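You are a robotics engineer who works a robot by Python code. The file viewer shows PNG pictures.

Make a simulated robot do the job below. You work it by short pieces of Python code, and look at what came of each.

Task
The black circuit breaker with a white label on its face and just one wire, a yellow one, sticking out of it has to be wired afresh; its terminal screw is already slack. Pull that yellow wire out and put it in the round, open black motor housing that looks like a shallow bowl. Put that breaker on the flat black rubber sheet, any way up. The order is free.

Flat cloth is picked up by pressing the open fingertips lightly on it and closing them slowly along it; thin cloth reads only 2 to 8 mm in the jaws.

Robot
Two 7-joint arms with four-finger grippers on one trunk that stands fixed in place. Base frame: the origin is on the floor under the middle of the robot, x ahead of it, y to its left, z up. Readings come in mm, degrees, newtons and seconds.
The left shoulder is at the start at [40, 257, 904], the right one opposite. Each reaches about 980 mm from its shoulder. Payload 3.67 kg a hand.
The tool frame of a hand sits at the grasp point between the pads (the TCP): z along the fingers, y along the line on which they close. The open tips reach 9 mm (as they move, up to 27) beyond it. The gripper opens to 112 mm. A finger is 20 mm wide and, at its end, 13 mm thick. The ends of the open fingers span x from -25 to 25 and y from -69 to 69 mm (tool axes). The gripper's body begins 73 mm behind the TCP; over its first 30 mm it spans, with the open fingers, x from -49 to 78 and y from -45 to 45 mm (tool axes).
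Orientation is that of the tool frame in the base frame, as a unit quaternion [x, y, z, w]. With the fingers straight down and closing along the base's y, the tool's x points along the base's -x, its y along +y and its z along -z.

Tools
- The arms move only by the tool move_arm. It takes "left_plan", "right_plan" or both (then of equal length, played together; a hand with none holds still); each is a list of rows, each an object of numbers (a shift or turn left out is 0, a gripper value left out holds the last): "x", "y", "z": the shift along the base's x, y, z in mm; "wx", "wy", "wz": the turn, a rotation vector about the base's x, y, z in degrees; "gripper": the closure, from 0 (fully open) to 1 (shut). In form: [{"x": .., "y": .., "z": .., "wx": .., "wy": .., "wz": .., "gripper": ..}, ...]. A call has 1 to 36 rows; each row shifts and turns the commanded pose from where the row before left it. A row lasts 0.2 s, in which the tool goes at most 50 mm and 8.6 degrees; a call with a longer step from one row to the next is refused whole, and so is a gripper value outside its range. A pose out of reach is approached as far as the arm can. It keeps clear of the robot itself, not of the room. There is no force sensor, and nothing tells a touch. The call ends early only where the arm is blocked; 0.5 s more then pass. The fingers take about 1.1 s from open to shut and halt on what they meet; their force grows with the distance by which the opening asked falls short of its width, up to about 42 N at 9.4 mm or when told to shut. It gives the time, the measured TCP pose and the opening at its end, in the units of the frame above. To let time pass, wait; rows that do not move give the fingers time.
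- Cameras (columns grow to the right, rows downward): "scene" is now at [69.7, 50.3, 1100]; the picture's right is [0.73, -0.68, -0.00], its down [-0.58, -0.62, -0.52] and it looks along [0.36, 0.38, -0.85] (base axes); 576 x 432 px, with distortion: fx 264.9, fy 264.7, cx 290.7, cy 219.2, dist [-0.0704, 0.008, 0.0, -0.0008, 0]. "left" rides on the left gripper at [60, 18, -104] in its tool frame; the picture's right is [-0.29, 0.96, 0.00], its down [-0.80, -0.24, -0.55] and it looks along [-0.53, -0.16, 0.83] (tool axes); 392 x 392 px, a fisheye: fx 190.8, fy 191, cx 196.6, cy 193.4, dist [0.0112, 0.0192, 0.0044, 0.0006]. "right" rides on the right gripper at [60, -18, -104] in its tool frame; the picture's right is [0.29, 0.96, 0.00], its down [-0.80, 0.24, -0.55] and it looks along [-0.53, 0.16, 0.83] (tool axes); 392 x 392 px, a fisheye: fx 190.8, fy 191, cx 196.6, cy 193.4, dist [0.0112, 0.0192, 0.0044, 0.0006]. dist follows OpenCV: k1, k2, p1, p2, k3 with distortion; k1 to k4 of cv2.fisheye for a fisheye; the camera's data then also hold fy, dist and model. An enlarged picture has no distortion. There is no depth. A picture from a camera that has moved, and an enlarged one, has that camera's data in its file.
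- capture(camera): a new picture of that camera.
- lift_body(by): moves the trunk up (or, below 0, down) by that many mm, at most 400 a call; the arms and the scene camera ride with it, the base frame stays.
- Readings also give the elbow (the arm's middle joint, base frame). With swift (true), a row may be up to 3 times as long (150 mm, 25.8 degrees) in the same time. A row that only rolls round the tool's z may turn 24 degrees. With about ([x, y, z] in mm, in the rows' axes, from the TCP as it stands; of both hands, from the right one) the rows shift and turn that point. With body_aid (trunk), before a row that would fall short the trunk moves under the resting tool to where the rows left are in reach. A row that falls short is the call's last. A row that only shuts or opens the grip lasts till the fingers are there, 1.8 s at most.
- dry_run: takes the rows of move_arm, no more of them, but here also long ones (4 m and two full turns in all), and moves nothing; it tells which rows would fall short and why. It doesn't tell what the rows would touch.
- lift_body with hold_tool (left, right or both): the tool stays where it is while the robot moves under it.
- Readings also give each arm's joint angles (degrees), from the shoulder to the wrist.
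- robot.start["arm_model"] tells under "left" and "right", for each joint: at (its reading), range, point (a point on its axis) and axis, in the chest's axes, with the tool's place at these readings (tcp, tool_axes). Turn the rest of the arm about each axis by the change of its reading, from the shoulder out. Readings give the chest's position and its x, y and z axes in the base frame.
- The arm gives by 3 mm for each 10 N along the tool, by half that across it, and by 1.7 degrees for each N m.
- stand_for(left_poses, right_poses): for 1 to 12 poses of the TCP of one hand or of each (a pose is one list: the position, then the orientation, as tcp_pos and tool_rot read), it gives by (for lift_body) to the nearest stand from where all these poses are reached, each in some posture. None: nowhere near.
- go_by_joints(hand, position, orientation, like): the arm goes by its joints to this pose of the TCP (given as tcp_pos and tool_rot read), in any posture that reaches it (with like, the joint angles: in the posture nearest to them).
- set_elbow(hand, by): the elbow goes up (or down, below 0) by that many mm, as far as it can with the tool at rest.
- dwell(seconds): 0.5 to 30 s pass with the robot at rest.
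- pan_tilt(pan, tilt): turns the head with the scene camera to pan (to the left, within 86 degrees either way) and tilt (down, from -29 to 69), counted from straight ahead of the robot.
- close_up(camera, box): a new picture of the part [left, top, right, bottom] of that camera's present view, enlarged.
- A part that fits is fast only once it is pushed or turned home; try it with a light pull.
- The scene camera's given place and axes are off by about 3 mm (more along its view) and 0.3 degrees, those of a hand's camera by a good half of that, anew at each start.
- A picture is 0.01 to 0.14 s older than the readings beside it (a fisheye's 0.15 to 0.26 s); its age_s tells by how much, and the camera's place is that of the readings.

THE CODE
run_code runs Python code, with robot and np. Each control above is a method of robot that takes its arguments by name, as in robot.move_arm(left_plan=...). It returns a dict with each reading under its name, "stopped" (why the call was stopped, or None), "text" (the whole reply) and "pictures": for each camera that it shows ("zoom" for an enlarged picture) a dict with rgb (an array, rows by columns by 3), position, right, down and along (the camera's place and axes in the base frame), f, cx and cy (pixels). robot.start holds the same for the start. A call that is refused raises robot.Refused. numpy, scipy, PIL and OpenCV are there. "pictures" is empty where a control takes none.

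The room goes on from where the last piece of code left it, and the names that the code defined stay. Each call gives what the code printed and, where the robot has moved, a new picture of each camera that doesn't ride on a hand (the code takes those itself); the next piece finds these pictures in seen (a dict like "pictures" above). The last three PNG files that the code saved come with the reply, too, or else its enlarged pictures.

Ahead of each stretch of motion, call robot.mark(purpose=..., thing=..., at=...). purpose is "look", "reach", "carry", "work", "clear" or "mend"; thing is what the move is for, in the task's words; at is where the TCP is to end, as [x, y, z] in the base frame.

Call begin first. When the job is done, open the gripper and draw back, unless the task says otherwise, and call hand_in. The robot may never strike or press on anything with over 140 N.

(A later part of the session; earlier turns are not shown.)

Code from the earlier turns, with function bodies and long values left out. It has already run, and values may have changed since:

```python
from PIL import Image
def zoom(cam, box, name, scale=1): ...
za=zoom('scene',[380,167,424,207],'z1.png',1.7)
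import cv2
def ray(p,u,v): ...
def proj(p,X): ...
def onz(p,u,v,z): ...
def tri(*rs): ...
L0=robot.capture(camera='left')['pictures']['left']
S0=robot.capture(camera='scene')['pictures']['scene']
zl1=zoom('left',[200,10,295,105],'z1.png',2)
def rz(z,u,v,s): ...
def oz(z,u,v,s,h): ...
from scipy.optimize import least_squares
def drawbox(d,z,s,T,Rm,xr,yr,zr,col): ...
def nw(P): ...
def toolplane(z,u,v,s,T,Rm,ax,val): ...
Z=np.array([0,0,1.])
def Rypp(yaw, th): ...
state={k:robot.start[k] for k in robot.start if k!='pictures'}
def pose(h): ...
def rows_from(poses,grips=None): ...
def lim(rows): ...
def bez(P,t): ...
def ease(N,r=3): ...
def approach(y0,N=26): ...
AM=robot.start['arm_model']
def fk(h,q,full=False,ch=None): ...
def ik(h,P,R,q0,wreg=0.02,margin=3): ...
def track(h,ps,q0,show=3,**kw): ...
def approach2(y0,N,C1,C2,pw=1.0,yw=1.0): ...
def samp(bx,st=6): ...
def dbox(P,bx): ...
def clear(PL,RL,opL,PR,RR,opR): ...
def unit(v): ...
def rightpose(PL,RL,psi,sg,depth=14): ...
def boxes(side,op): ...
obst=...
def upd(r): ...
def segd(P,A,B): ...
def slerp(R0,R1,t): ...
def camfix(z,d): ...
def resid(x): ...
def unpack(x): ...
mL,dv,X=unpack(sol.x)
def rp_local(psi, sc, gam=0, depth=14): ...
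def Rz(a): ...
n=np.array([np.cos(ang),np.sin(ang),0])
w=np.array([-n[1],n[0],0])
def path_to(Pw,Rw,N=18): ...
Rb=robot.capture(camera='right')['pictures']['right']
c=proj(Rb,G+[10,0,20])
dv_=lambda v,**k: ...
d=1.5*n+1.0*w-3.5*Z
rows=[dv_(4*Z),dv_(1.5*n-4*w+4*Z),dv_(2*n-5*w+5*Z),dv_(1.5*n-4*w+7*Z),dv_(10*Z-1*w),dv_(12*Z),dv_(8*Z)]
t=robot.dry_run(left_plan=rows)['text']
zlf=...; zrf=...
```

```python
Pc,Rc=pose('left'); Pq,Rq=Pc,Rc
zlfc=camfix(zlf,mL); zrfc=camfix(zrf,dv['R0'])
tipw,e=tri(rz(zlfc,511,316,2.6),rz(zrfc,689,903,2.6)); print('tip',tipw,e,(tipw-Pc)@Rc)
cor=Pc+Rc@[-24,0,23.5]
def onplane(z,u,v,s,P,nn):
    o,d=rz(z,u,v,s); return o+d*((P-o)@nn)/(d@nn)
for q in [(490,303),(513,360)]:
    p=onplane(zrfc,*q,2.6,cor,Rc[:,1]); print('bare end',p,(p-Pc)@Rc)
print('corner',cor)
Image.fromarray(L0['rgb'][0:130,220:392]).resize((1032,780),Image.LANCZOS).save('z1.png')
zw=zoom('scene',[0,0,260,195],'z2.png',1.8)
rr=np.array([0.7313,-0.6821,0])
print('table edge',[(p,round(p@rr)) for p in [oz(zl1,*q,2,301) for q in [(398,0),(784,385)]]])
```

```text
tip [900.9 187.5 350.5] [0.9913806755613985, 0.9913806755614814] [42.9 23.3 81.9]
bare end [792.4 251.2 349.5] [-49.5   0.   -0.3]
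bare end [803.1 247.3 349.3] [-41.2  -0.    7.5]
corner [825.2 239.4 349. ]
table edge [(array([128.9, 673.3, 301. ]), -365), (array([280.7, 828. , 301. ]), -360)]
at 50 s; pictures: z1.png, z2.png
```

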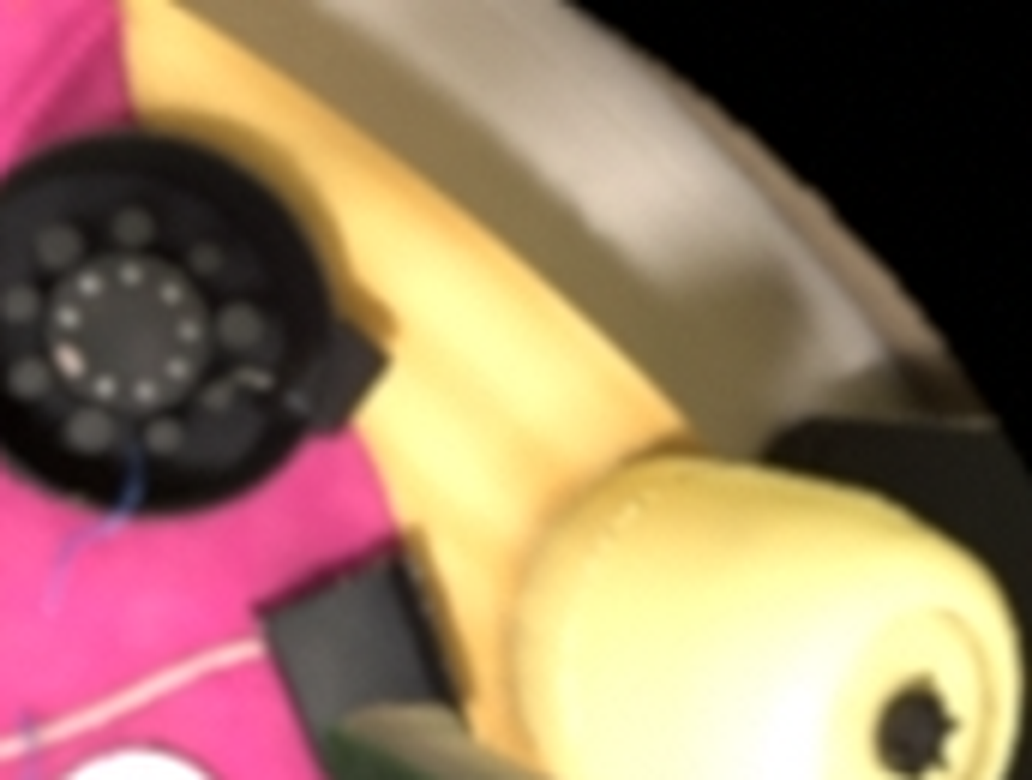

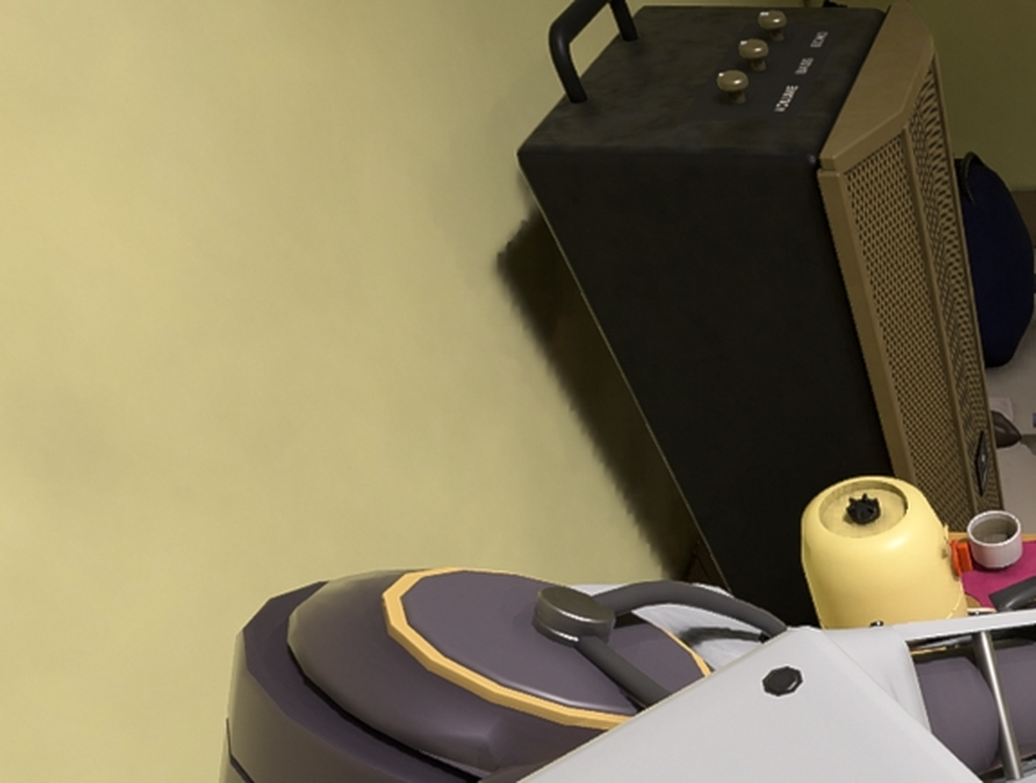

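```python
CH=np.array(state['chest position']); CA=np.array(state['chest axes']).T
print('wall',[(p,round(p@rr)) for p in [onz(L0,220+760/6,230/6,0),onz(L0,220+880/6,345/6,0)]])
Wh=np.array([[-49.5,0,-0.3],[-41.2,0,7.5],[-24,0,23.5],[3,5,47],[23,13,64.5],[42.9,23.3,81.9]])
BC=np.array([253,613,0.])
def place_pose(yaw,th,zlow,off=(0,0)):
    R=Rypp(yaw,th); W=Wh@R.T; mid=(W[0]+W[-1])/2
    P=BC+[off[0],off[1],0]-mid*[1,1,0]; P[2]=zlow-W[:,2].min(); return P,R
for yaw in (60,90,120):
    Pb,Rb_=place_pose(yaw,28,385)
    N=26; tt=ease(N,3)
    ps=[(bez([Pc,Pc+[-30,10,110],np.array([690,480,520.]),np.array([430,570,490.]),Pb],t),Rypp(-20+(yaw+20)*t,42.2+(28-42.2)*t**2)) for t in tt]
    print(yaw,Pb,lim(rows_from(ps)))
    o=track('left',ps+[(Pb-[0,0,35],Rb_),(Pb-[0,0,70],Rb_)],state['left_joint angles'],show=4)
    for k in ('blue','jar','lantern'): print('  ',k,round(min(dbox((obst[k]-P)@R,boxes('left',4)).min() for P,R in ps)), round(min(segd(obst[k][0],*[fk('left',q,True)[2][i] for i in (3,5)]) for q,_ in o)))
    print(robot.dry_run(left_plan=rows_from(ps+[(Pb-[0,0,35],Rb_),(Pb-[0,0,70],Rb_)]))['text'])
```

```text
wall [(array([ 205.5, 1188.1,    0. ]), -660), (array([ 292.1, 1301.3,   -0. ]), -674)]
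60 [234.8 604.8 437.2] (np.float64(38.622949847547915), np.float64(3.5866637345346826))
0 [827.1 238.7 382.5] [  48.4   18.5  -46.8   39.8 -124.6   33.6  -14.3] 0.0 elb [310.2 345.3 671. ]
4 [806.6 259.  427. ] [  43.4   26.5  -45.4   59.4 -142.    41.9   12.2] 0.0 elb [280.3 392.3 660.3]
8 [749.6 328.1 470.4] [  34.9   37.8  -39.7   80.2 -152.1   54.1   32.8] 0.0 elb [227.1 455.2 656.9]
12 [659.3 415.6 490.2] [  21.9   51.9  -31.8   97.6 -153.7   62.2   48.9] 0.0 elb [152.2 522.2 677.8]
16 [539.8 498.1 489.9] [  -0.7   72.7  -20.7  112.3 -149.9   61.6   71. ] 0.0 elb [ 69.7 588.1 765.3]
20 [401.  561.3 473. ] [  -6.9  106.4  -39.1  123.3 -150.5   46.   113.1] 0.0 elb [ 75.8 598.7 957.5]
24 [263.8 599.2 444.7] [   5.4  113.7  -67.3  128.5 -161.    40.8  133.3] 0.0 elb [ 42.9 589.6 996. ]
28 [234.8 604.8 367.2] [  91.6  114.6 -144.   119.8 -161.    48.   105. ] 4.0 elb [-87.2 583.4 851.9]
   blue 76 120
   jar 118 167
   lantern 158 152
every row is in reach
90 [241.3 596.8 437.2] (np.float64(37.98543504622559), np.float64(4.821647320331268))
0 [827.1 238.7 382.5] [  48.4   18.5  -46.8   39.8 -124.6   33.6  -14.3] 0.0 elb [310.2 345.3 671. ]
4 [806.6 259.  427. ] [  42.9   25.8  -44.8   60.  -146.8   43.1   18.1] 0.0 elb [279.7 388.3 657.3]
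8 [749.6 328.1 470.4] [  34.6   34.8  -38.7   80.  -160.1   59.2   42.5] 0.0 elb [232.  440.2 648.3]
12 [659.6 415.2 490.2] [  25.9   48.6  -35.6   96.2 -161.    71.6   63.2] 0.0 elb [172.2 507.1 670.7]
16 [540.8 496.8 489.9] [   8.3   63.7  -25.4  109.9 -156.4   78.9   83.5] 0.0 elb [ 94.  565.1 719.3]
20 [403.7 558.  473. ] [ -12.    94.6  -24.9  120.4 -141.5   68.5  119.6] 0.0 elb [ 72.8 607.3 889.4]
24 [269.5 592.3 444.7] [  -9.6  110.9  -46.3  126.1 -138.2   54.4  146.7] 0.0 elb [ 80.6 592.5 979.5]
28 [241.3 596.8 367.2] [ -12.    98.8  -49.1  118.  -145.4   55.3  149.9] 0.0 elb [ 68.  607.  905.8]
   blue 76 120
   jar 115 167
   lantern 160 151
every row is in reach
120 [251.  593.1 437.2] (np.float64(37.29230083791723), np.float64(6.075492300639337))
0 [827.1 238.7 382.5] [  48.4   18.5  -46.8   39.8 -124.6   33.6  -14.3] 0.0 elb [310.2 345.3 671. ]
4 [806.6 259.  427. ] [  42.5   24.9  -44.2   60.4 -151.4   44.5   23.5] 0.0 elb [279.6 383.5 654.4]
8 [749.7 328.  470.4] [  41.5   37.1  -50.1   78.8 -161.    62.6   58.2] 0.0 elb [251.8 448.2 673.3]
12 [660.  415.1 490.2] [  36.6   49.   -48.7   92.8 -160.6   79.5   80.4] 0.0 elb [206.3 505.3 693.9]
16 [542.3 496.3 489.9] [  25.    62.   -41.5  104.3 -153.9   90.8  101.2] 0.0 elb [140.3 556.4 724.8]
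20 [407.6 556.6 473. ] [   9.4   80.7  -36.9  113.5 -137.8   88.9  128.2] 0.0 elb [ 78.9 599.7 810.8]
24 [277.8 589.2 444.7] [   3.    99.9  -47.5  118.7 -121.5   71.7  153.9] 0.0 elb [ 61.1 606.2 919.5]
28 [251.  593.1 367.2] [   0.6   91.4  -51.6  111.  -126.7   68.   158.6] 0.0 elb [ 61.3 607.9 865. ]
   blue 77 120
   jar 115 167
   lantern 155 147
every row is in reach
at 50 s; pictures: scene
```

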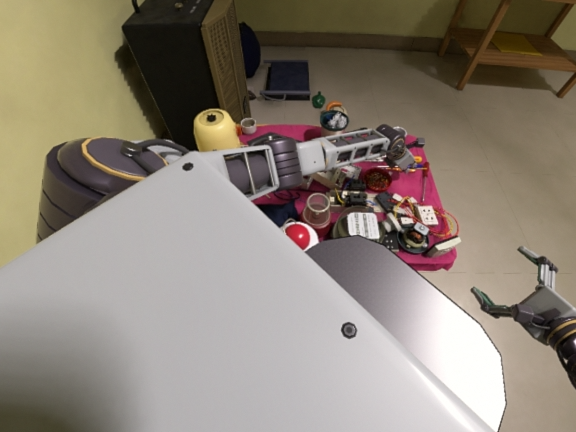

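```python
rgL=np.array(AM['left']['range'])
def carry(yaw,th,pw,C2,C3,zlow=385,N=26):
    Pb,Rb_=place_pose(yaw,th,zlow)
    return [(bez([Pc,Pc+[-30,10,110],np.array(C2,float),np.array(C3,float),Pb],t),Rypp(-20+(yaw+20)*t**pw,42.2+(th-42.2)*t**2)) for t in ease(N,3)],Pb,Rb_
for yaw,pw in ((-50,1),(-20,1),(20,1),(20,2),(110,2),(110,3)):
  for C2,C3 in (([690,480,500],[430,570,470]),([700,560,490],[450,680,450])):
    ps,Pb,Rb_=carry(yaw,28,pw,C2,C3)
    o=track('left',ps+[(Pb-[0,0,35],Rb_),(Pb-[0,0,70],Rb_)],state['left_joint angles'],show=0)
    Q=np.array([q for q,_ in o]); E=np.array([fk('left',q,True)[2][3] for q in Q])
    print(yaw,pw,C2,'end',Q[-1],'marg',round(min((Q-rgL[:,0]).min(),(rgL[:,1]-Q).min())),'maxJ2',round(Q[:,1].max()),'dq',round(np.abs(np.diff(Q,axis=0)).max()),'elb',E[-1],'rmin',round((E@rr).min()),'err',round(max(e for _,e in o),1),lim(rows_from(ps))[1].round(1))
```

```text
-50 1 [690, 480, 500] end [  19.2  101.4  -85.8   90.7   -7.    32.1 -128.2] marg 36 maxJ2 111 dq 14 elb [ 31.1 606.8 917.7] rmin -396 err 0.0 1.7
-50 1 [700, 560, 490] end [   5.   101.9  -74.5   90.7   -0.1   31.9 -133. ] marg 35 maxJ2 112 dq 17 elb [ 46.2 606.2 923.7] rmin -380 err 0.0 1.7
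-20 1 [690, 480, 500] end [  64.3  109.8 -124.2  101.1  -26.3   15.2  -92.4] marg 23 maxJ2 118 dq 13 elb [-51.4 595.6 905.9] rmin -449 err 0.0 1.1
-20 1 [700, 560, 490] end [  49.4  107.2 -113.9  101.1   -3.9   14.  -110.8] marg 31 maxJ2 116 dq 15 elb [-24.7 600.4 920.7] rmin -429 err 0.0 1.1
20 1 [690, 480, 500] end [  77.   116.3 -134.6  113.8 -161.    16.8   70.2] marg 3 maxJ2 120 dq 14 elb [-95.7 581.2 889.9] rmin -466 err 0.0 2.0
20 1 [700, 560, 490] end [  77.   116.3 -134.6  113.8 -161.    16.8   70.2] marg 3 maxJ2 120 dq 14 elb [-95.7 581.2 889.9] rmin -466 err 0.0 2.0
20 2 [690, 480, 500] end [  77.   116.3 -134.6  113.8 -161.    16.8   70.2] marg 3 maxJ2 120 dq 14 elb [-95.7 581.2 889.9] rmin -466 err 0.0 3.3
20 2 [700, 560, 490] end [  77.   116.3 -134.6  113.8 -161.    16.8   70.2] marg 3 maxJ2 121 dq 14 elb [-95.7 581.2 889.9] rmin -466 err 0.0 3.3
110 2 [690, 480, 500] end [ -11.2   94.1  -43.2  113.7 -132.2   63.9  155.5] marg 12 maxJ2 108 dq 12 elb [ 64.8 608.1 879.8] rmin -367 err 0.0 10.1
110 2 [700, 560, 490] end [  -8.8   93.9  -45.4  113.7 -132.3   64.1  155.3] marg 16 maxJ2 107 dq 12 elb [ 63.7 608.1 879. ] rmin -368 err 0.0 10.1
110 3 [690, 480, 500] end [  -0.2   93.5  -53.7  113.7 -132.6   64.5  154.8] marg 13 maxJ2 105 dq 15 elb [ 60.2 608.3 876.5] rmin -371 err 0.0 13.7
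110 3 [700, 560, 490] end [   2.1   93.4  -55.8  113.7 -132.7   64.6  154.7] marg 17 maxJ2 104 dq 16 elb [ 59.5 608.3 876. ] rmin -372 err 0.0 13.7
at 50 s; pictures: none, as the robot has not moved
```

```python
ps,Pb,Rb_=carry(-50,28,1,[690,490,505],[430,590,470],zlow=378,N=27)
o=track('left',ps+[(Pb-[0,0,35],Rb_),(Pb-[0,0,65],Rb_)],state['left_joint angles'],show=3)
allw=np.vstack([Wh@R.T+P for P,R in ps])
for k in ('blue','jar','lantern'): print('  ',k,round(min(dbox((obst[k]-P)@R,boxes('left',4)).min() for P,R in ps)), round(np.linalg.norm(allw-obst[k][0],axis=1).min()))
print('wire low',np.array([(Wh@R.T+P)[-1] for P,R in ps])[::3])
t=robot.dry_run(left_plan=rows_from(ps+[(Pb-[0,0,35],Rb_),(Pb-[0,0,65],Rb_)]))['text']; print(t,lim(rows_from(ps)))
if 'every row' in t:
    robot.mark(purpose='carry',thing='yellow wire to the black motor housing',at=[float(v) for v in Pb-[0,0,60]])
    r=upd(robot.move_arm(left_plan=rows_from(ps))); print(Pb)
    Lg=robot.capture(camera='left')['pictures']['left']; Image.fromarray(Lg['rgb']).resize((900,900),Image.LANCZOS).save('left.png')
    zlg=zoom('left',[115,75,305,265],'z1.png',2.6)
```

```text
0 [827.1 238.7 382.5] [  48.4   18.5  -46.8   39.8 -124.6   33.6  -14.3] 0.0 elb [310.2 345.3 671. ]
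3 [816.3 247.8 410.6] [  46.5   23.9  -46.5   49.8 -124.6   38.   -12.4] 0.0 elb [296.  377.3 669.3]
6 [785.  288.  447.1] [  42.8   33.9  -44.5   63.  -119.4   43.4  -15. ] 0.0 elb [264.5 433.4 673.4]
9 [736.6 347.3 469.3] [  37.2   45.1  -41.    73.7 -110.7   46.6  -21.2] 0.0 elb [219.2 490.1 686.2]
12 [671.4 414.4 479.6] [ 28.3  57.6 -36.1  82.2 -99.   47.2 -29.9] 0.0 elb [160.8 542.5 713.4]
15 [591.1 480.2 479.8] [ 14.2  71.9 -30.   88.9 -82.6  43.8 -42.2] 0.0 elb [ 98.5 585.1 767.4]
18 [499.3 538.5 472.1] [ -0.3  91.8 -33.3  93.6 -50.   33.3 -67.1] 0.0 elb [ 68.1 607.8 874.7]
21 [401.2 585.3 458.6] [  7.7 103.6 -56.3  96.6 -22.2  31.4 -96.9] 0.0 elb [ 51.4 603.8 939.5]
24 [303.7 619.1 441.2] [  14.1  108.8  -73.5   97.9  -10.9   33.3 -116.5] 0.0 elb [ 29.6 598.5 965.1]
27 [251.5 632.9 430.2] [  16.5  110.5  -81.2   98.1   -7.5   33.9 -125.3] 0.0 elb [ 19.6 596.2 972.1]
29 [251.5 632.9 365.2] [  16.6  101.1  -83.8   90.4   -5.7   32.  -129.1] 0.0 elb [ 34.1 607.  917. ]
   blue 92 120
   jar 158 163
   lantern 260 287
wire low [[900.7 187.1 350.6]
 [887.9 193.6 378.6]
 [852.7 229.4 414.4]
 [800.  284.7 435.3]
 [729.9 348.3 443.6]
 [644.4 411.2 441.3]
 [546.9 467.2 430.5]
 [442.7 512.4 413.2]
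 [338.7 545.6 391.6]
 [282.7 559.5 378. ]]
every row is in reach (np.float64(36.7159916895584), np.float64(1.6204234060510283))
clock: 55.7
left_tcp_pos: [251.5, 634.4, 432.0]
left_tool_rot: [0.88, -0.409, 0.217, 0.101]
left_gripper_width: 3.3
left_joint angles: [14.9, 111.4, -80.1, 98.6, -6.4, 33.9, -125.8]
left_elbow: [16.7, 594.8, 977.8]
right_tcp_pos: [519.2, -128.8, 562.6]
right_tool_rot: [0.523, 0.687, 0.504, 0.018]
right_gripper_width: 112.0
right_joint angles: [29.9, 67.9, -57.4, 123.9, -124.0, 20.4, -50.5]
right_elbow: [136.2, -573.1, 755.5]
left joints allow a turn about the tool's z of: [70.0, -340.0]
trunk travel left (down, up): [0.0, 514.0]
chest position: [2.6, 1.9, 880.0]
chest axes: [[1.0, 0.0, -0.0024], [0.0, 1.0, -0.0012], [0.0024, 0.0012, 1.0]]
head pan, tilt: [47.0, 58.4]
[251.5 632.9 430.2]
at 56 s; pictures: scene, left.png, z1.png
```

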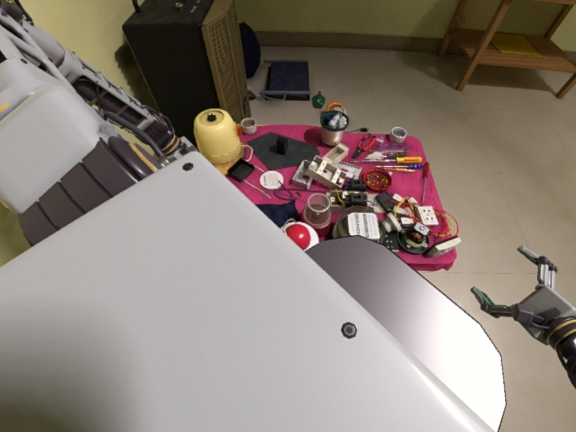

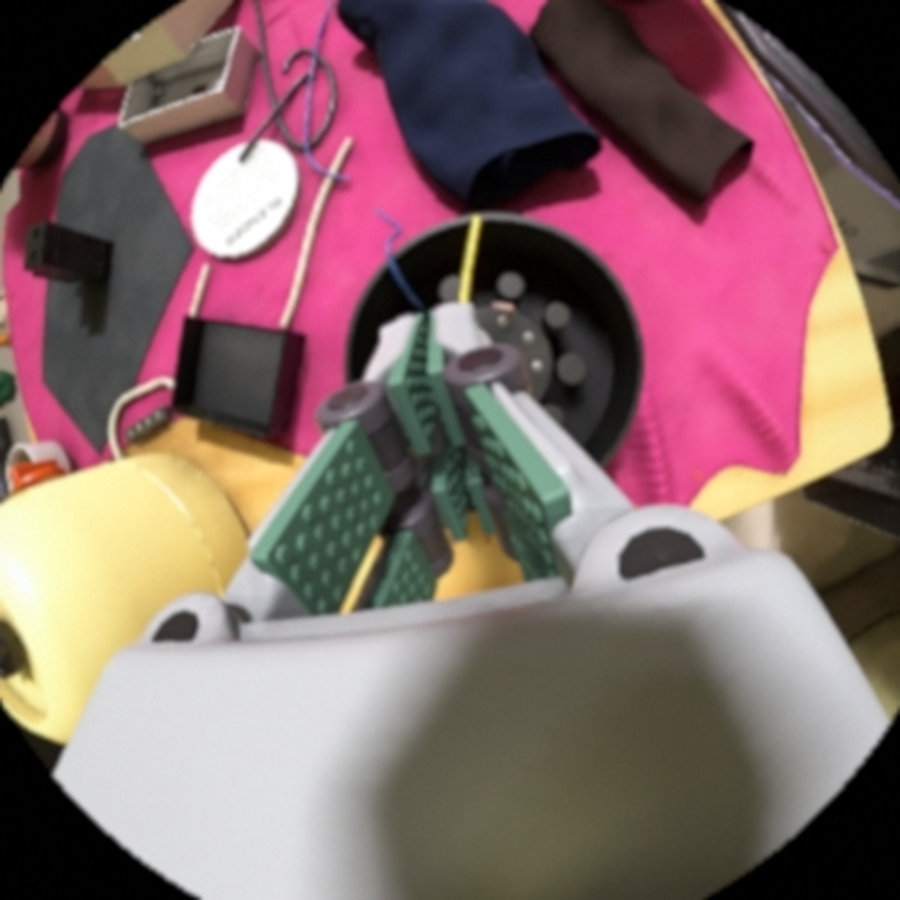

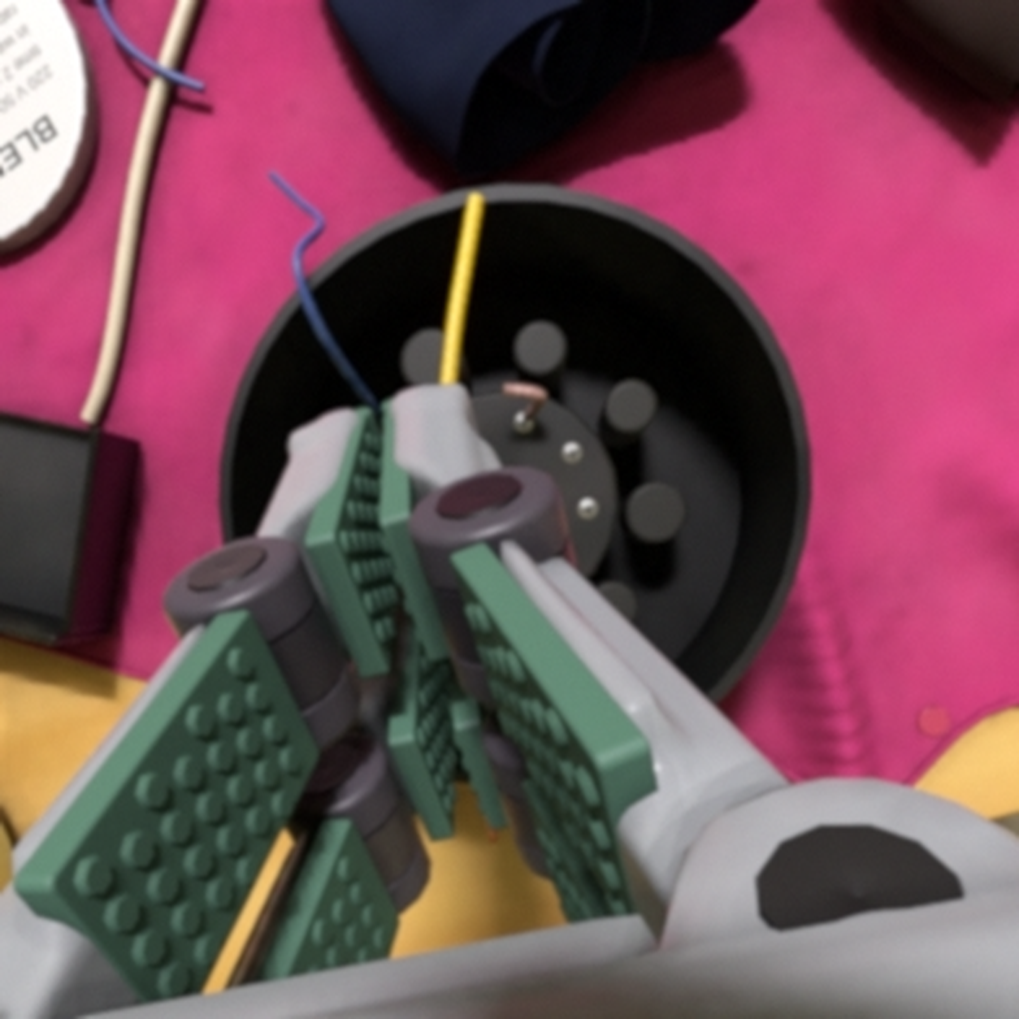

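```python
zlgc=camfix(zlg,mL); zl1c=camfix(zl1,mL+dv['L0'])
for nm,a,b in [('postA',(431,357),(253,592)),('postB',(540,347),(208,544)),('postC',(630,406),(205,461)),('postD',(655,511),(242,385)),('s1',(523,421),(246,518)),('s2',(572,451),(244,473)),('s3',(589,508),(266,432)),('pink',(524,391),(241,524)),('bluetip',(273,177),(213,764))]:
    print(nm,tri(rz(zlgc,*a,2.6),rz(zl1c,*b,2)))
rim2=[(221,480),(245,360),(320,268),(420,203),(520,184),(620,207),(720,270),(790,370),(809,470),(790,585),(730,690)]
rim1=[(340,213),(420,248),(470,315),(487,400),(400,618),(290,678),(200,645),(150,570),(134,480),(160,365),(230,265)]
def rr_(x):
    P=np.array([oz(zlgc,*q,2.6,x[2]) for q in rim2]+[oz(zl1c,*q,2,x[2]) for q in rim1]); return np.hypot(P[:,0]-x[0],P[:,1]-x[1])-x[3]
f=least_squares(rr_,[253,613,345,70]); print('rim',f.x,np.abs(f.fun).max()); RIM=f.x
for h in (304,308,312): print('floor',h,[round(np.hypot(*(p[:2]-RIM[:2]))) for p in [oz(zlgc,*q,2.6,h) for q in [(738,480),(730,570),(690,650)]]+[oz(zl1c,*q,2,h) for q in [(172,430),(300,284),(430,450)]]])
print('inner rim',[round(np.hypot(*(p[:2]-RIM[:2])),1) for p in [oz(zlgc,*q,2.6,RIM[2]) for q in [(520,199),(797,470),(234,480)]]])
Pc,Rc=pose('left')
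print('tip pixel',(proj(zlgc,Pc+Rc@Wh[-1])+.5)*2.6,'bare',(proj(zlgc,Pc+Rc@Wh[0])+.5)*2.6)
print(Wh@Rc.T+Pc)
```

```text
postA (array([286.3, 585.5, 336.3]), [0.17069158487801206, 0.170691584878013])
postB (array([263. , 570.6, 328.3]), [0.5569109538822911, 0.5569109538820318])
postC (array([235.2, 574.8, 328.6]), [0.7230269445556724, 0.7230269445556452])
postD (array([216.1, 595.4, 322.3]), [0.3380294112305439, 0.3380294112305812])
s1 (array([258.9, 589. , 325.3]), [0.49274326886876374, 0.4927432688686575])
s2 (array([243.7, 590.7, 325.2]), [0.6199275092031975, 0.6199275092032283])
s3 (array([233. , 602.3, 323.4]), [0.8481972628646652, 0.8481972628646322])
pink (array([261. , 584. , 337.9]), [0.5759121946809875, 0.5759121946809639])
bluetip (array([351.6, 556.8, 319.4]), [0.4658493860488828, 0.4658493860490085])
rim [253.9 610.  352.3  69.8] 2.786989317738815
floor 304 [67, 68, 69, 55, 65, 67]
floor 308 [66, 67, 69, 56, 64, 65]
floor 312 [65, 66, 68, 56, 63, 64]
inner rim [np.float64(66.7), np.float64(68.1), np.float64(66.8)]
tip pixel [470.9 197.6] bare [500.1 836.2]
[[223.2 668.  409.2]
 [230.2 659.6 406.2]
 [244.8 642.3 400. ]
 [263.5 612.4 391.8]
 [274.  587.5 385.6]
 [282.7 561.2 379.4]]
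at 56 s; pictures: none, as the robot has not moved
```

```python
Wn=Wh@Rc.T+Pc; mid=(Wn[0]+Wn[-1])/2
d=np.r_[RIM[:2]+[-0.5,0.5]-mid[:2],341.5-Wn[2][2]]; print(d)
Pf=Pc+d; Wf=Wn+d; print(Wf,[round(np.hypot(*(p[:2]-RIM[:2])),1) for p in Wf])
for nm,q,hs in [('post big',(391,464),(325,338)),('post',(371,386),(325,338)),('post',(310,355),(325,338)),('block in',(395,550),(340,360)),('block side',(440,490),(340,360)),('block out',(495,436),(345,365)),('grey',(345,555),(330,350)),('grey2',(390,520),(335,360))]:
    pts=np.array([oz(zl1c,*q,2,h) for h in hs]); print(nm,pts,dbox((pts-Pf)@Rc,boxes('left',14)).round(1))
print('bare above rim by',Wf[0][2]-RIM[2])
```

```text
[  0.5  -4.1 -58.5]
[[223.6 663.9 350.7]
 [230.7 655.5 347.7]
 [245.3 638.1 341.5]
 [264.  608.3 333.3]
 [274.5 583.4 327.1]
 [283.2 557.1 320.9]] [np.float64(61.8), np.float64(51.1), np.float64(29.5), np.float64(10.2), np.float64(33.6), np.float64(60.5)]
post big [[259.8 652.1 325. ]
 [260.5 647.7 338. ]] [13.9  1.8]
post [[232.7 645.9 325. ]
 [234.2 641.6 338. ]] [20.1  9.3]
post [[216.2 622.9 325. ]
 [218.3 619.3 338. ]] [19.2 12.3]
block in [[289.9 646.7 340. ]
 [289.7 639.9 360. ]] [20.7 14. ]
block side [[275.1 666.2 340. ]
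 [275.6 658.5 360. ]] [19.9 15.2]
block out [[264.5 686.2 345. ]
 [265.5 677.4 365. ]] [31.1 16.5]
grey [[285.3 628.6 330. ]
 [285.3 622.7 350. ]] [23.3  7.4]
grey2 [[278.8 647.  335. ]
 [279.2 638.6 360. ]] [14.5  5.2]
bare above rim by -1.6359470851057267
at 56 s; pictures: none, as the robot has not moved
```

```python
d[2]+=0.5
rows=[dv_(d*[.5,.5,.2]),dv_(d*[.5,.5,.3]),dv_(d*[0,0,.25]),dv_(d*[0,0,.15]),dv_(d*[0,0,.1])]
robot.mark(purpose='carry',thing='yellow wire into the black motor housing',at=[float(v) for v in Pc+d])
r=upd(robot.move_arm(left_plan=rows))
Pc2,Rc2=pose('left'); Wf=Wh@Rc2.T+Pc2; print(Wf,[round(np.hypot(*(p[:2]-RIM[:2])),1) for p in Wf])
zlh=zoom('left',[105,55,315,265],'z1.png',2.6)
```

```text
clock: 57.2
left_tcp_pos: [250.9, 630.4, 374.1]
left_tool_rot: [0.88, -0.409, 0.218, 0.102]
left_gripper_width: 3.3
left_joint angles: [15.3, 103.1, -82.5, 92.8, -5.5, 31.4, -128.7]
left_elbow: [31.9, 602.2, 931.3]
right_tcp_pos: [519.2, -128.9, 562.6]
right_tool_rot: [0.523, 0.687, 0.504, 0.018]
right_gripper_width: 112.0
right_joint angles: [29.9, 67.9, -57.4, 123.9, -124.0, 20.3, -50.5]
right_elbow: [136.2, -573.1, 755.5]
left joints allow a turn about the tool's z of: [50.0, -340.0]
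trunk travel left (down, up): [0.0, 514.0]
chest position: [2.6, 1.8, 880.0]
chest axes: [[1.0, 0.0, -0.0024], [0.0, 1.0, -0.0012], [0.0024, 0.0012, 1.0]]
head pan, tilt: [47.0, 58.4]
[[222.6 664.  351.2]
 [229.7 655.6 348.2]
 [244.3 638.2 342.1]
 [262.9 608.3 334. ]
 [273.4 583.4 327.8]
 [282.1 557.1 321.8]] [np.float64(62.4), np.float64(51.6), np.float64(29.8), np.float64(9.1), np.float64(33.0), np.float64(60.0)]
at 57 s; pictures: scene, z1.png
```

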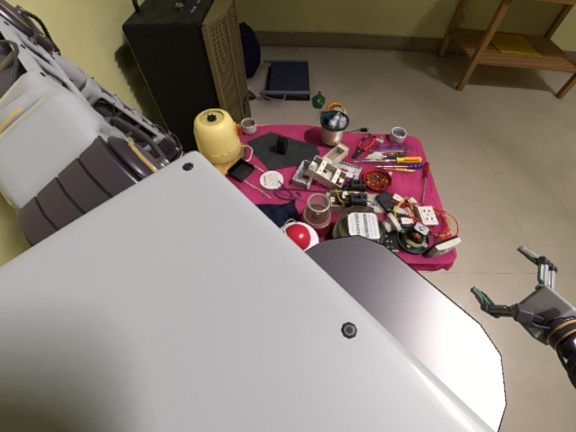

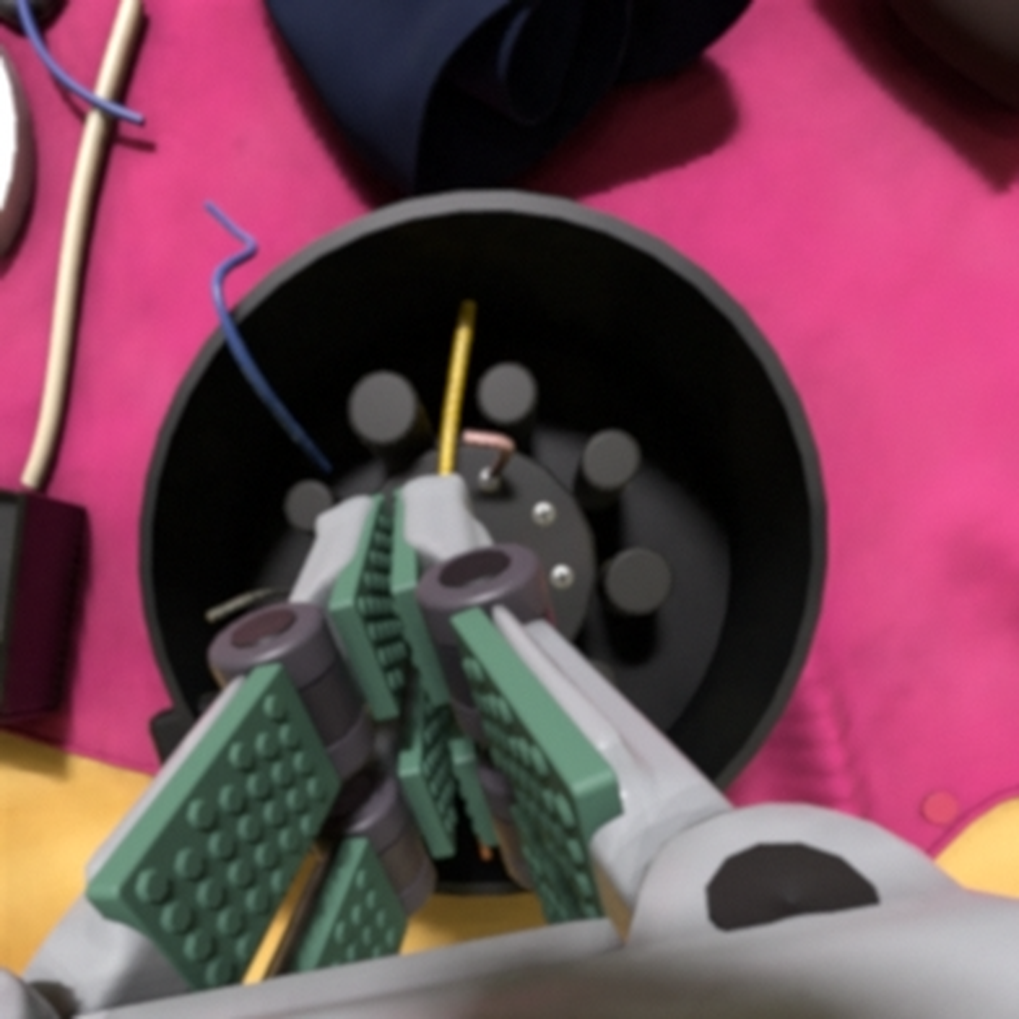

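```python
robot.mark(purpose='clear',thing='yellow wire',at=[float(v) for v in Pc2+[0,0,110]])
rows=[dict(x=0,gripper=0.93),dict(x=0,gripper=0.87),dict(x=0),dict(z=8),dict(z=20),dict(z=28,gripper=0.7),dict(z=28,gripper=0.45),dict(z=18,gripper=0.2),dict(z=8,gripper=0.0)]
r=upd(robot.move_arm(left_plan=rows))
Li=robot.capture(camera='left')['pictures']['left']; Image.fromarray(Li['rgb']).resize((900,900),Image.LANCZOS).save('left.png')
c=proj(Li,[254,610,340]); zli=zoom('left',[int(c[0]-62),int(c[1]-62),int(c[0]+62),int(c[1]+62)],'z1.png',2.6)
```

```text
clock: 60.1
left_tcp_pos: [250.4, 629.9, 483.6]
left_tool_rot: [0.882, -0.407, 0.216, 0.102]
left_gripper_width: 111.8
left_joint angles: [15.3, 118.9, -78.4, 104.4, -7.5, 35.6, -122.4]
left_elbow: [7.8, 577.4, 1018.2]
right_tcp_pos: [519.2, -128.7, 562.6]
right_tool_rot: [0.523, 0.687, 0.504, 0.018]
right_gripper_width: 112.0
right_joint angles: [29.9, 67.8, -57.4, 123.9, -124.1, 20.4, -50.5]
right_elbow: [136.2, -573.1, 755.5]
left joints allow a turn about the tool's z of: [80.0, -340.0]
trunk travel left (down, up): [0.0, 514.0]
chest position: [2.6, 1.9, 880.0]
chest axes: [[1.0, 0.0, -0.0024], [0.0, 1.0, -0.0012], [0.0024, 0.0012, 1.0]]
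head pan, tilt: [47.0, 58.4]
at 60 s; pictures: scene, left.png, z1.png
```

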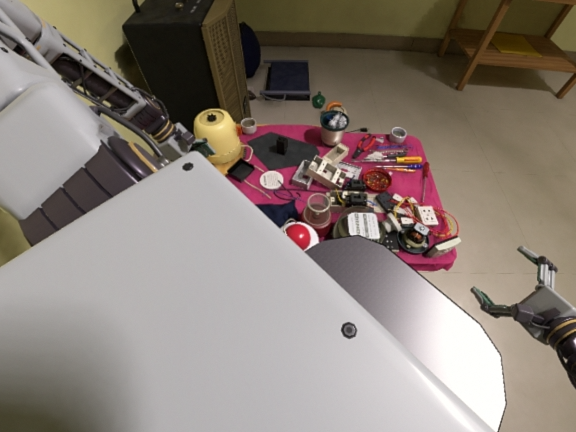

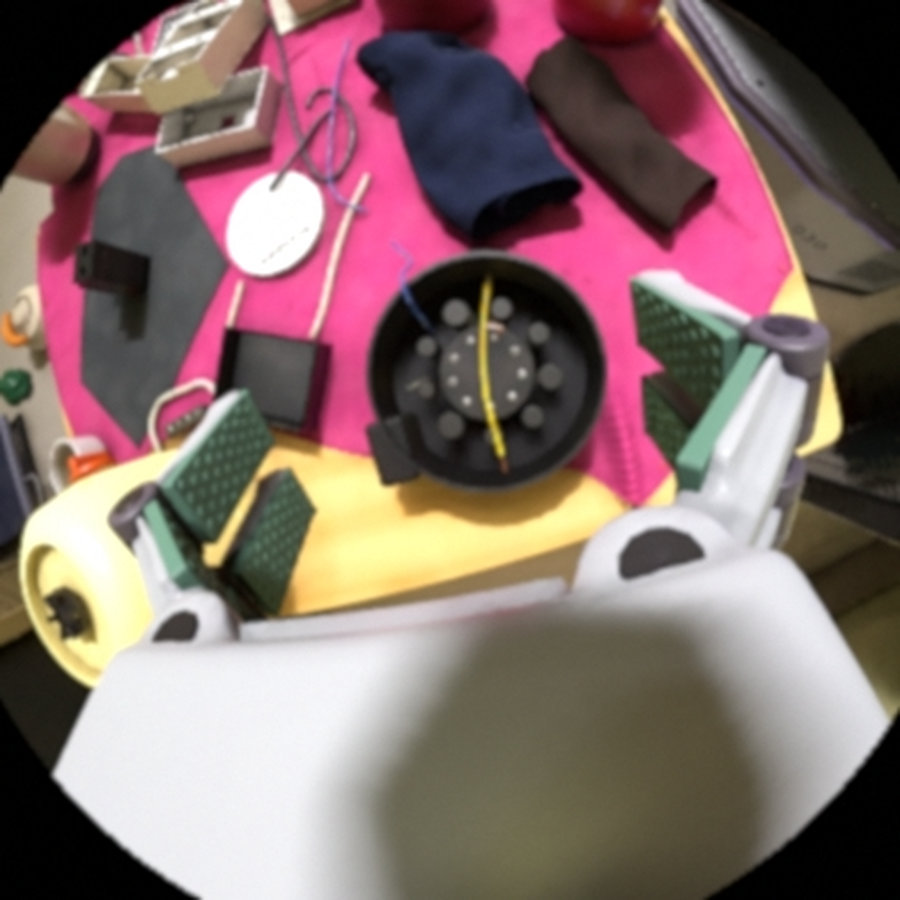

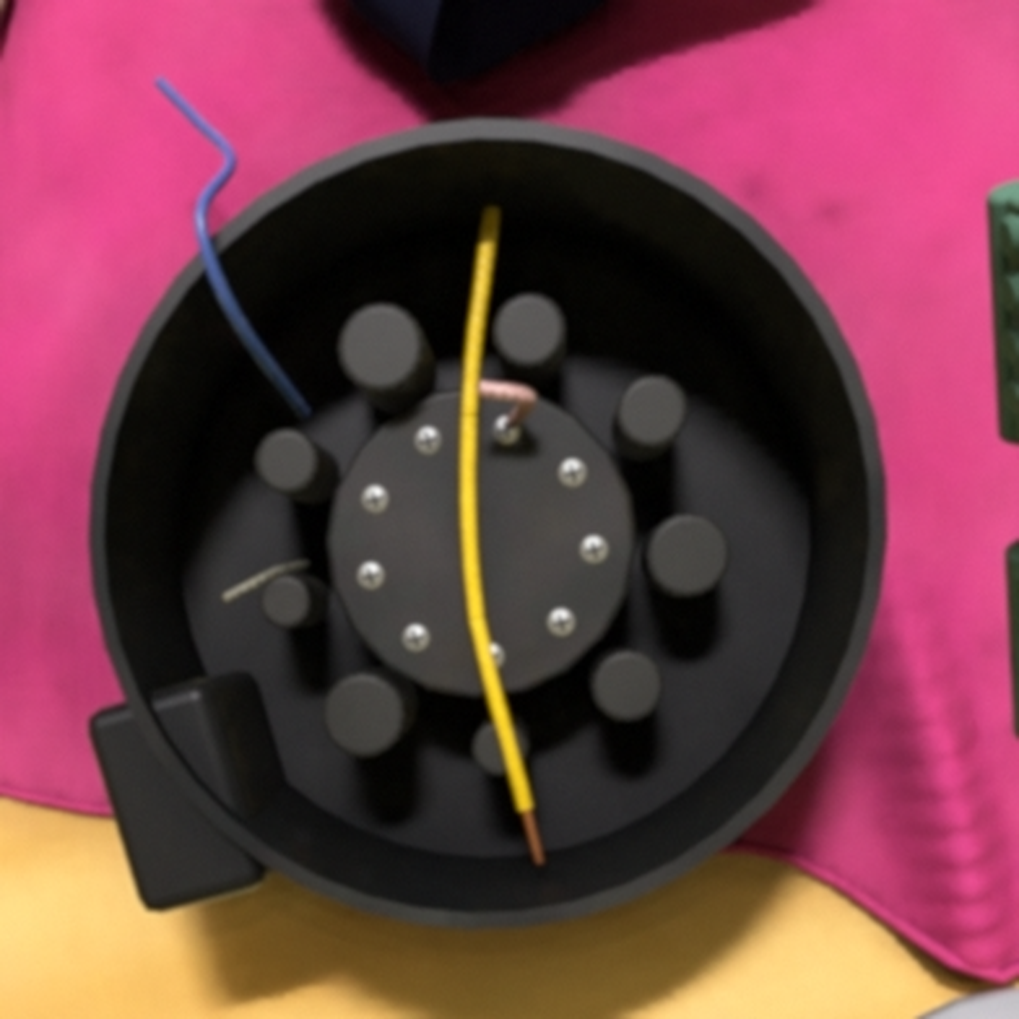

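```python
zlic=camfix(zli,mL)
for h in (315,325,335,345):
    a,b=oz(zlic,492,207,2.6,h),oz(zlic,540,863,2.6,h); print(h,round(np.linalg.norm(a-b),1),[round(np.hypot(*(p[:2]-RIM[:2])),1) for p in (a,b)])
zEnd=zoom('scene',[220,105,470,290],'z1.png',1.8)
def ortho(p,h=312):
    xs=np.arange(980,330,-0.8); ys=np.arange(830,-60,-0.8)
    Yg,Xg=np.meshgrid(ys,xs); Pp_=np.stack([Xg,Yg,np.full_like(Xg,h)],-1)-p['position']
    x=Pp_@p['right']/(Pp_@p['along']); y=Pp_@p['down']/(Pp_@p['along'])
    if p.get('model')=='radial':
        k1,k2,p1,p2,k3=p['dist']; r2=x*x+y*y; s=1+k1*r2+k2*r2**2
        x,y=x*s+p2*(r2+2*x*x), y*s+2*p2*x*y
    return cv2.remap(p['rgb'],(p['cx']+p['f']*x).astype('f'),(p['cy']+p.get('fy',p['f'])*y).astype('f'),cv2.INTER_CUBIC)
Se=robot.capture(camera='scene')['pictures']['scene']
A,B=ortho(S0),ortho(Se)
Image.fromarray(np.vstack([A,B])).resize((A.shape[1]*3//4,A.shape[0]*3//2)).save('z2.png')
zEnd2=zoom('scene',[355,160,435,220],'z3.png',1.7)
```

```text
315 133.1 [np.float64(67.2), np.float64(66.0)]
325 128.5 [np.float64(64.6), np.float64(64.1)]
335 123.9 [np.float64(61.9), np.float64(62.2)]
345 119.3 [np.float64(59.2), np.float64(60.4)]
at 60 s; pictures: z1.png, z2.png, z3.png
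```

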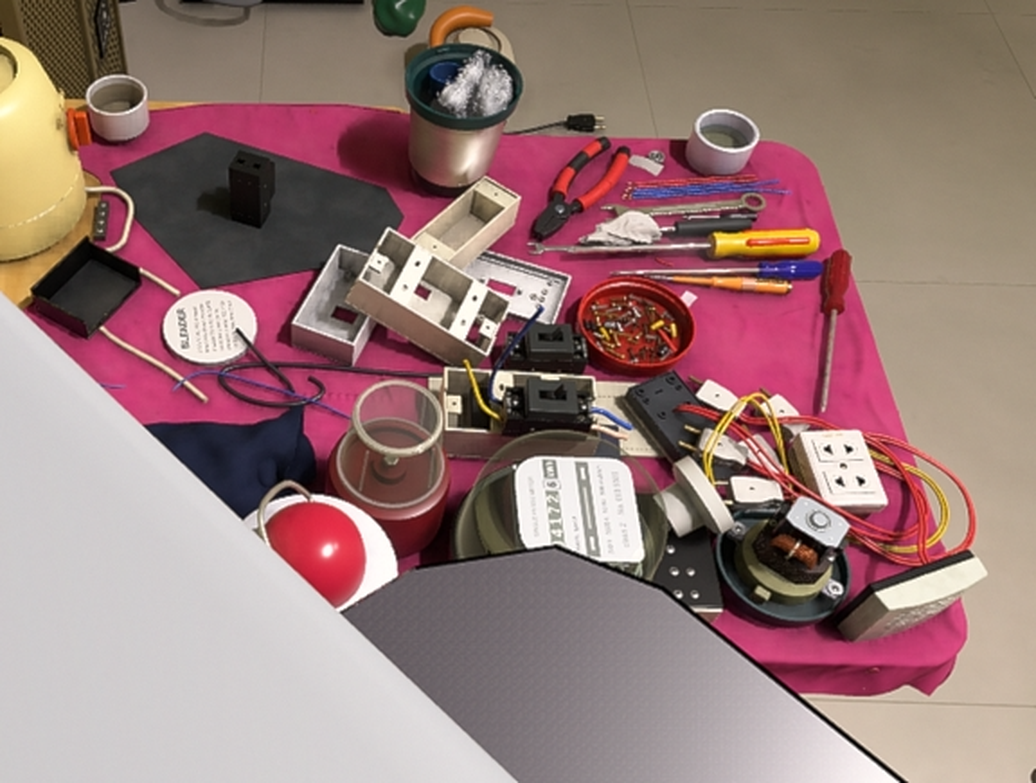

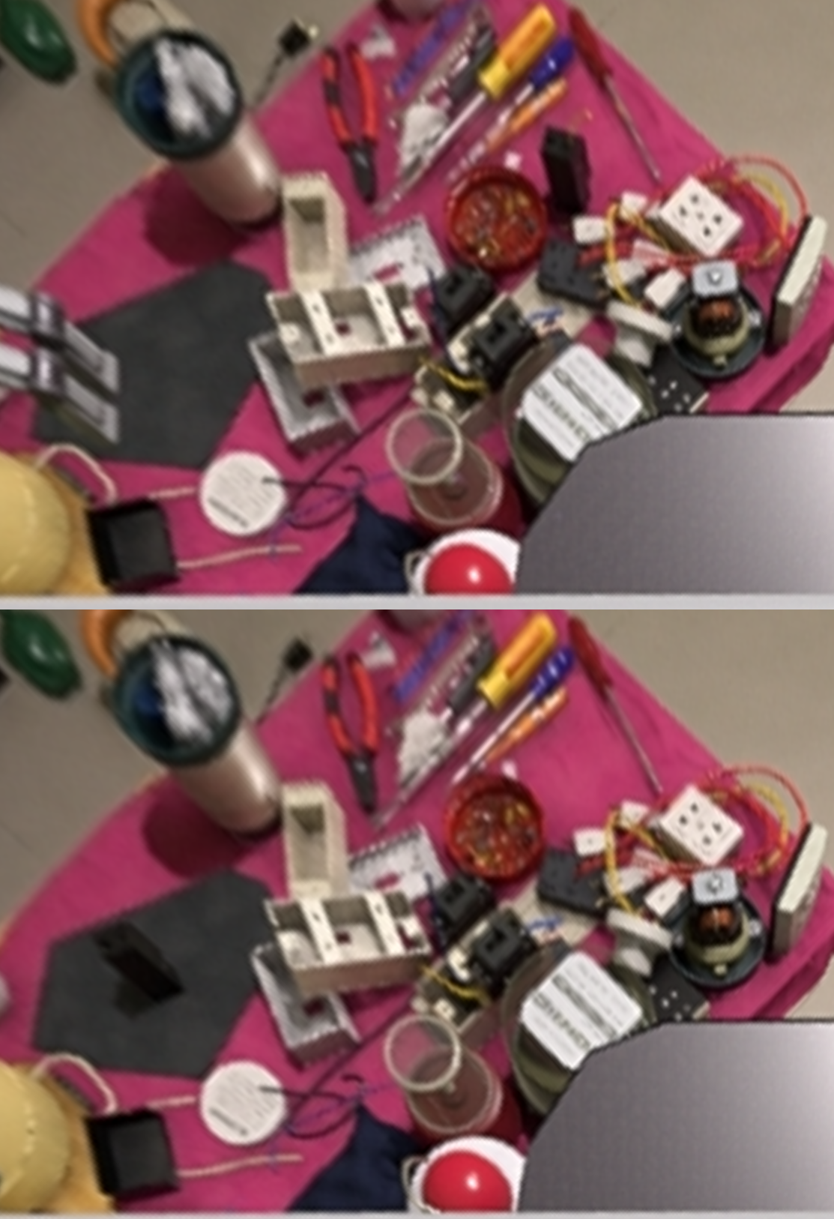

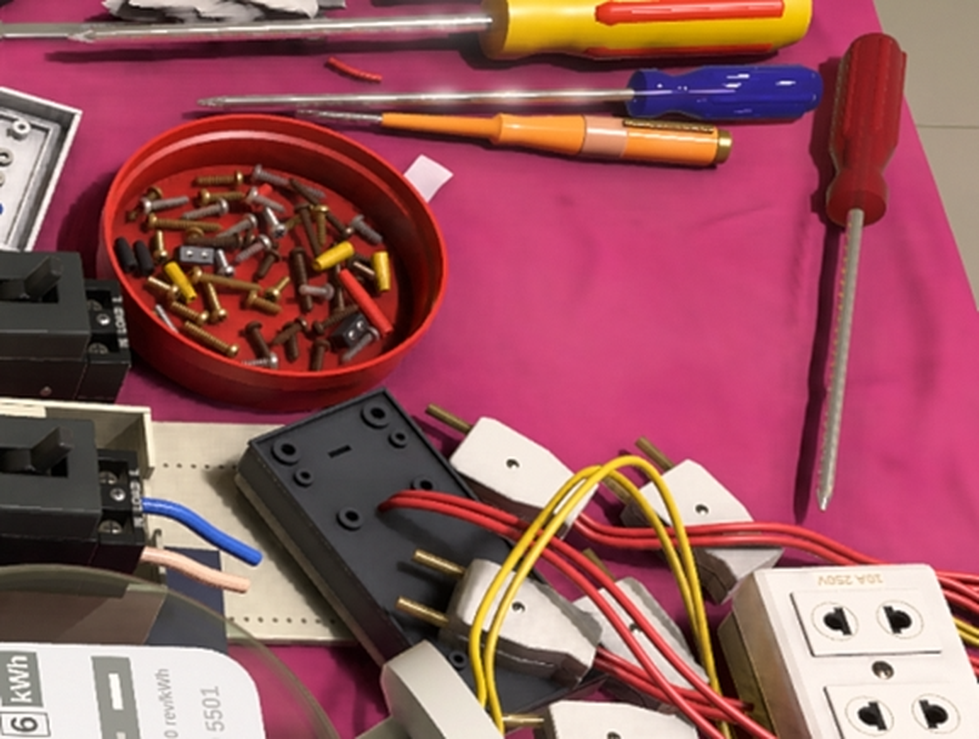

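```python
c=proj(Se,[822,280,305]); zp=zoom('scene',[int(c[0]-10),int(c[1]-8),int(c[0]+10),int(c[1]+7)],'z1.png',1.5)
bef=[oz(za,*q,1.7,304) for q in [(252,178),(289,215),(237,237),(205,200)]]
aft=[oz(zEnd2,*q,1.7,304) for q in [(422,154),(453,174),(426,203),(402,176)]]
print(np.array(bef),np.array(aft))
for P in (bef,aft): print([round(np.degrees(np.arctan2(*(P[(i+1)%4]-P[i])[[1,0]]))) for i in range(4)],np.mean(P,0))
c=proj(Rb,[822,280,305]); zq=zoom('right',[int(c[0]-12),int(c[1]-12),int(c[0]+12),int(c[1]+12)],'z2.png',2)
```

```text
[[823.3 286.6 304. ]
 [820.5 274.9 304. ]
 [807.2 278.9 304. ]
 [810.7 289.8 304. ]] [[823.2 293.2 304. ]
 [823.5 281.1 304. ]
 [806.8 279.8 304. ]
 [810.6 292.  304. ]]
[-103, 163, 72, -14] [815.5 282.5 304. ]
[-89, -175, 73, 5] [816.  286.5 304. ]
at 60 s; pictures: z1.png, z2.png
```

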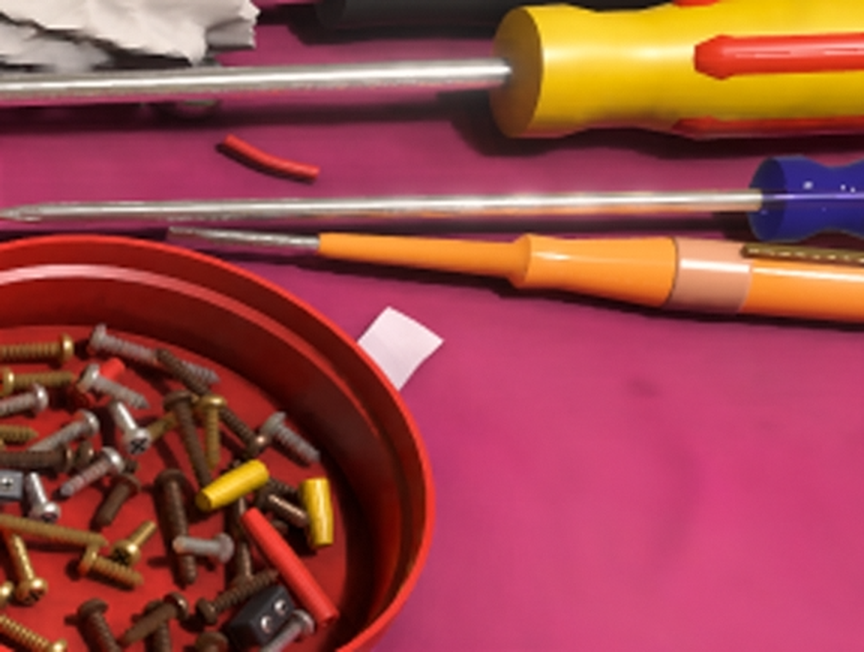

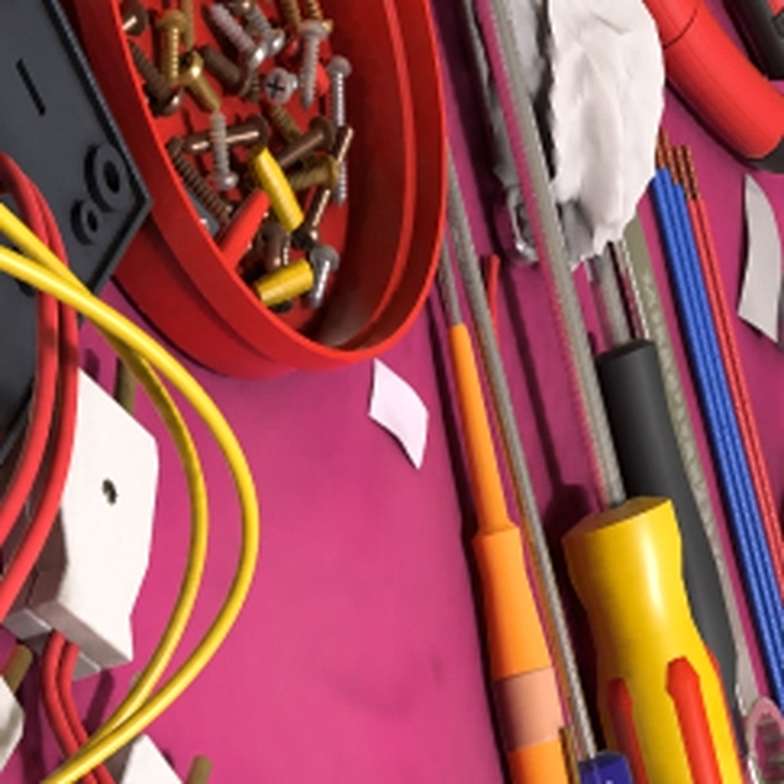

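Request:
hand_in()

```text
Handed in.
```

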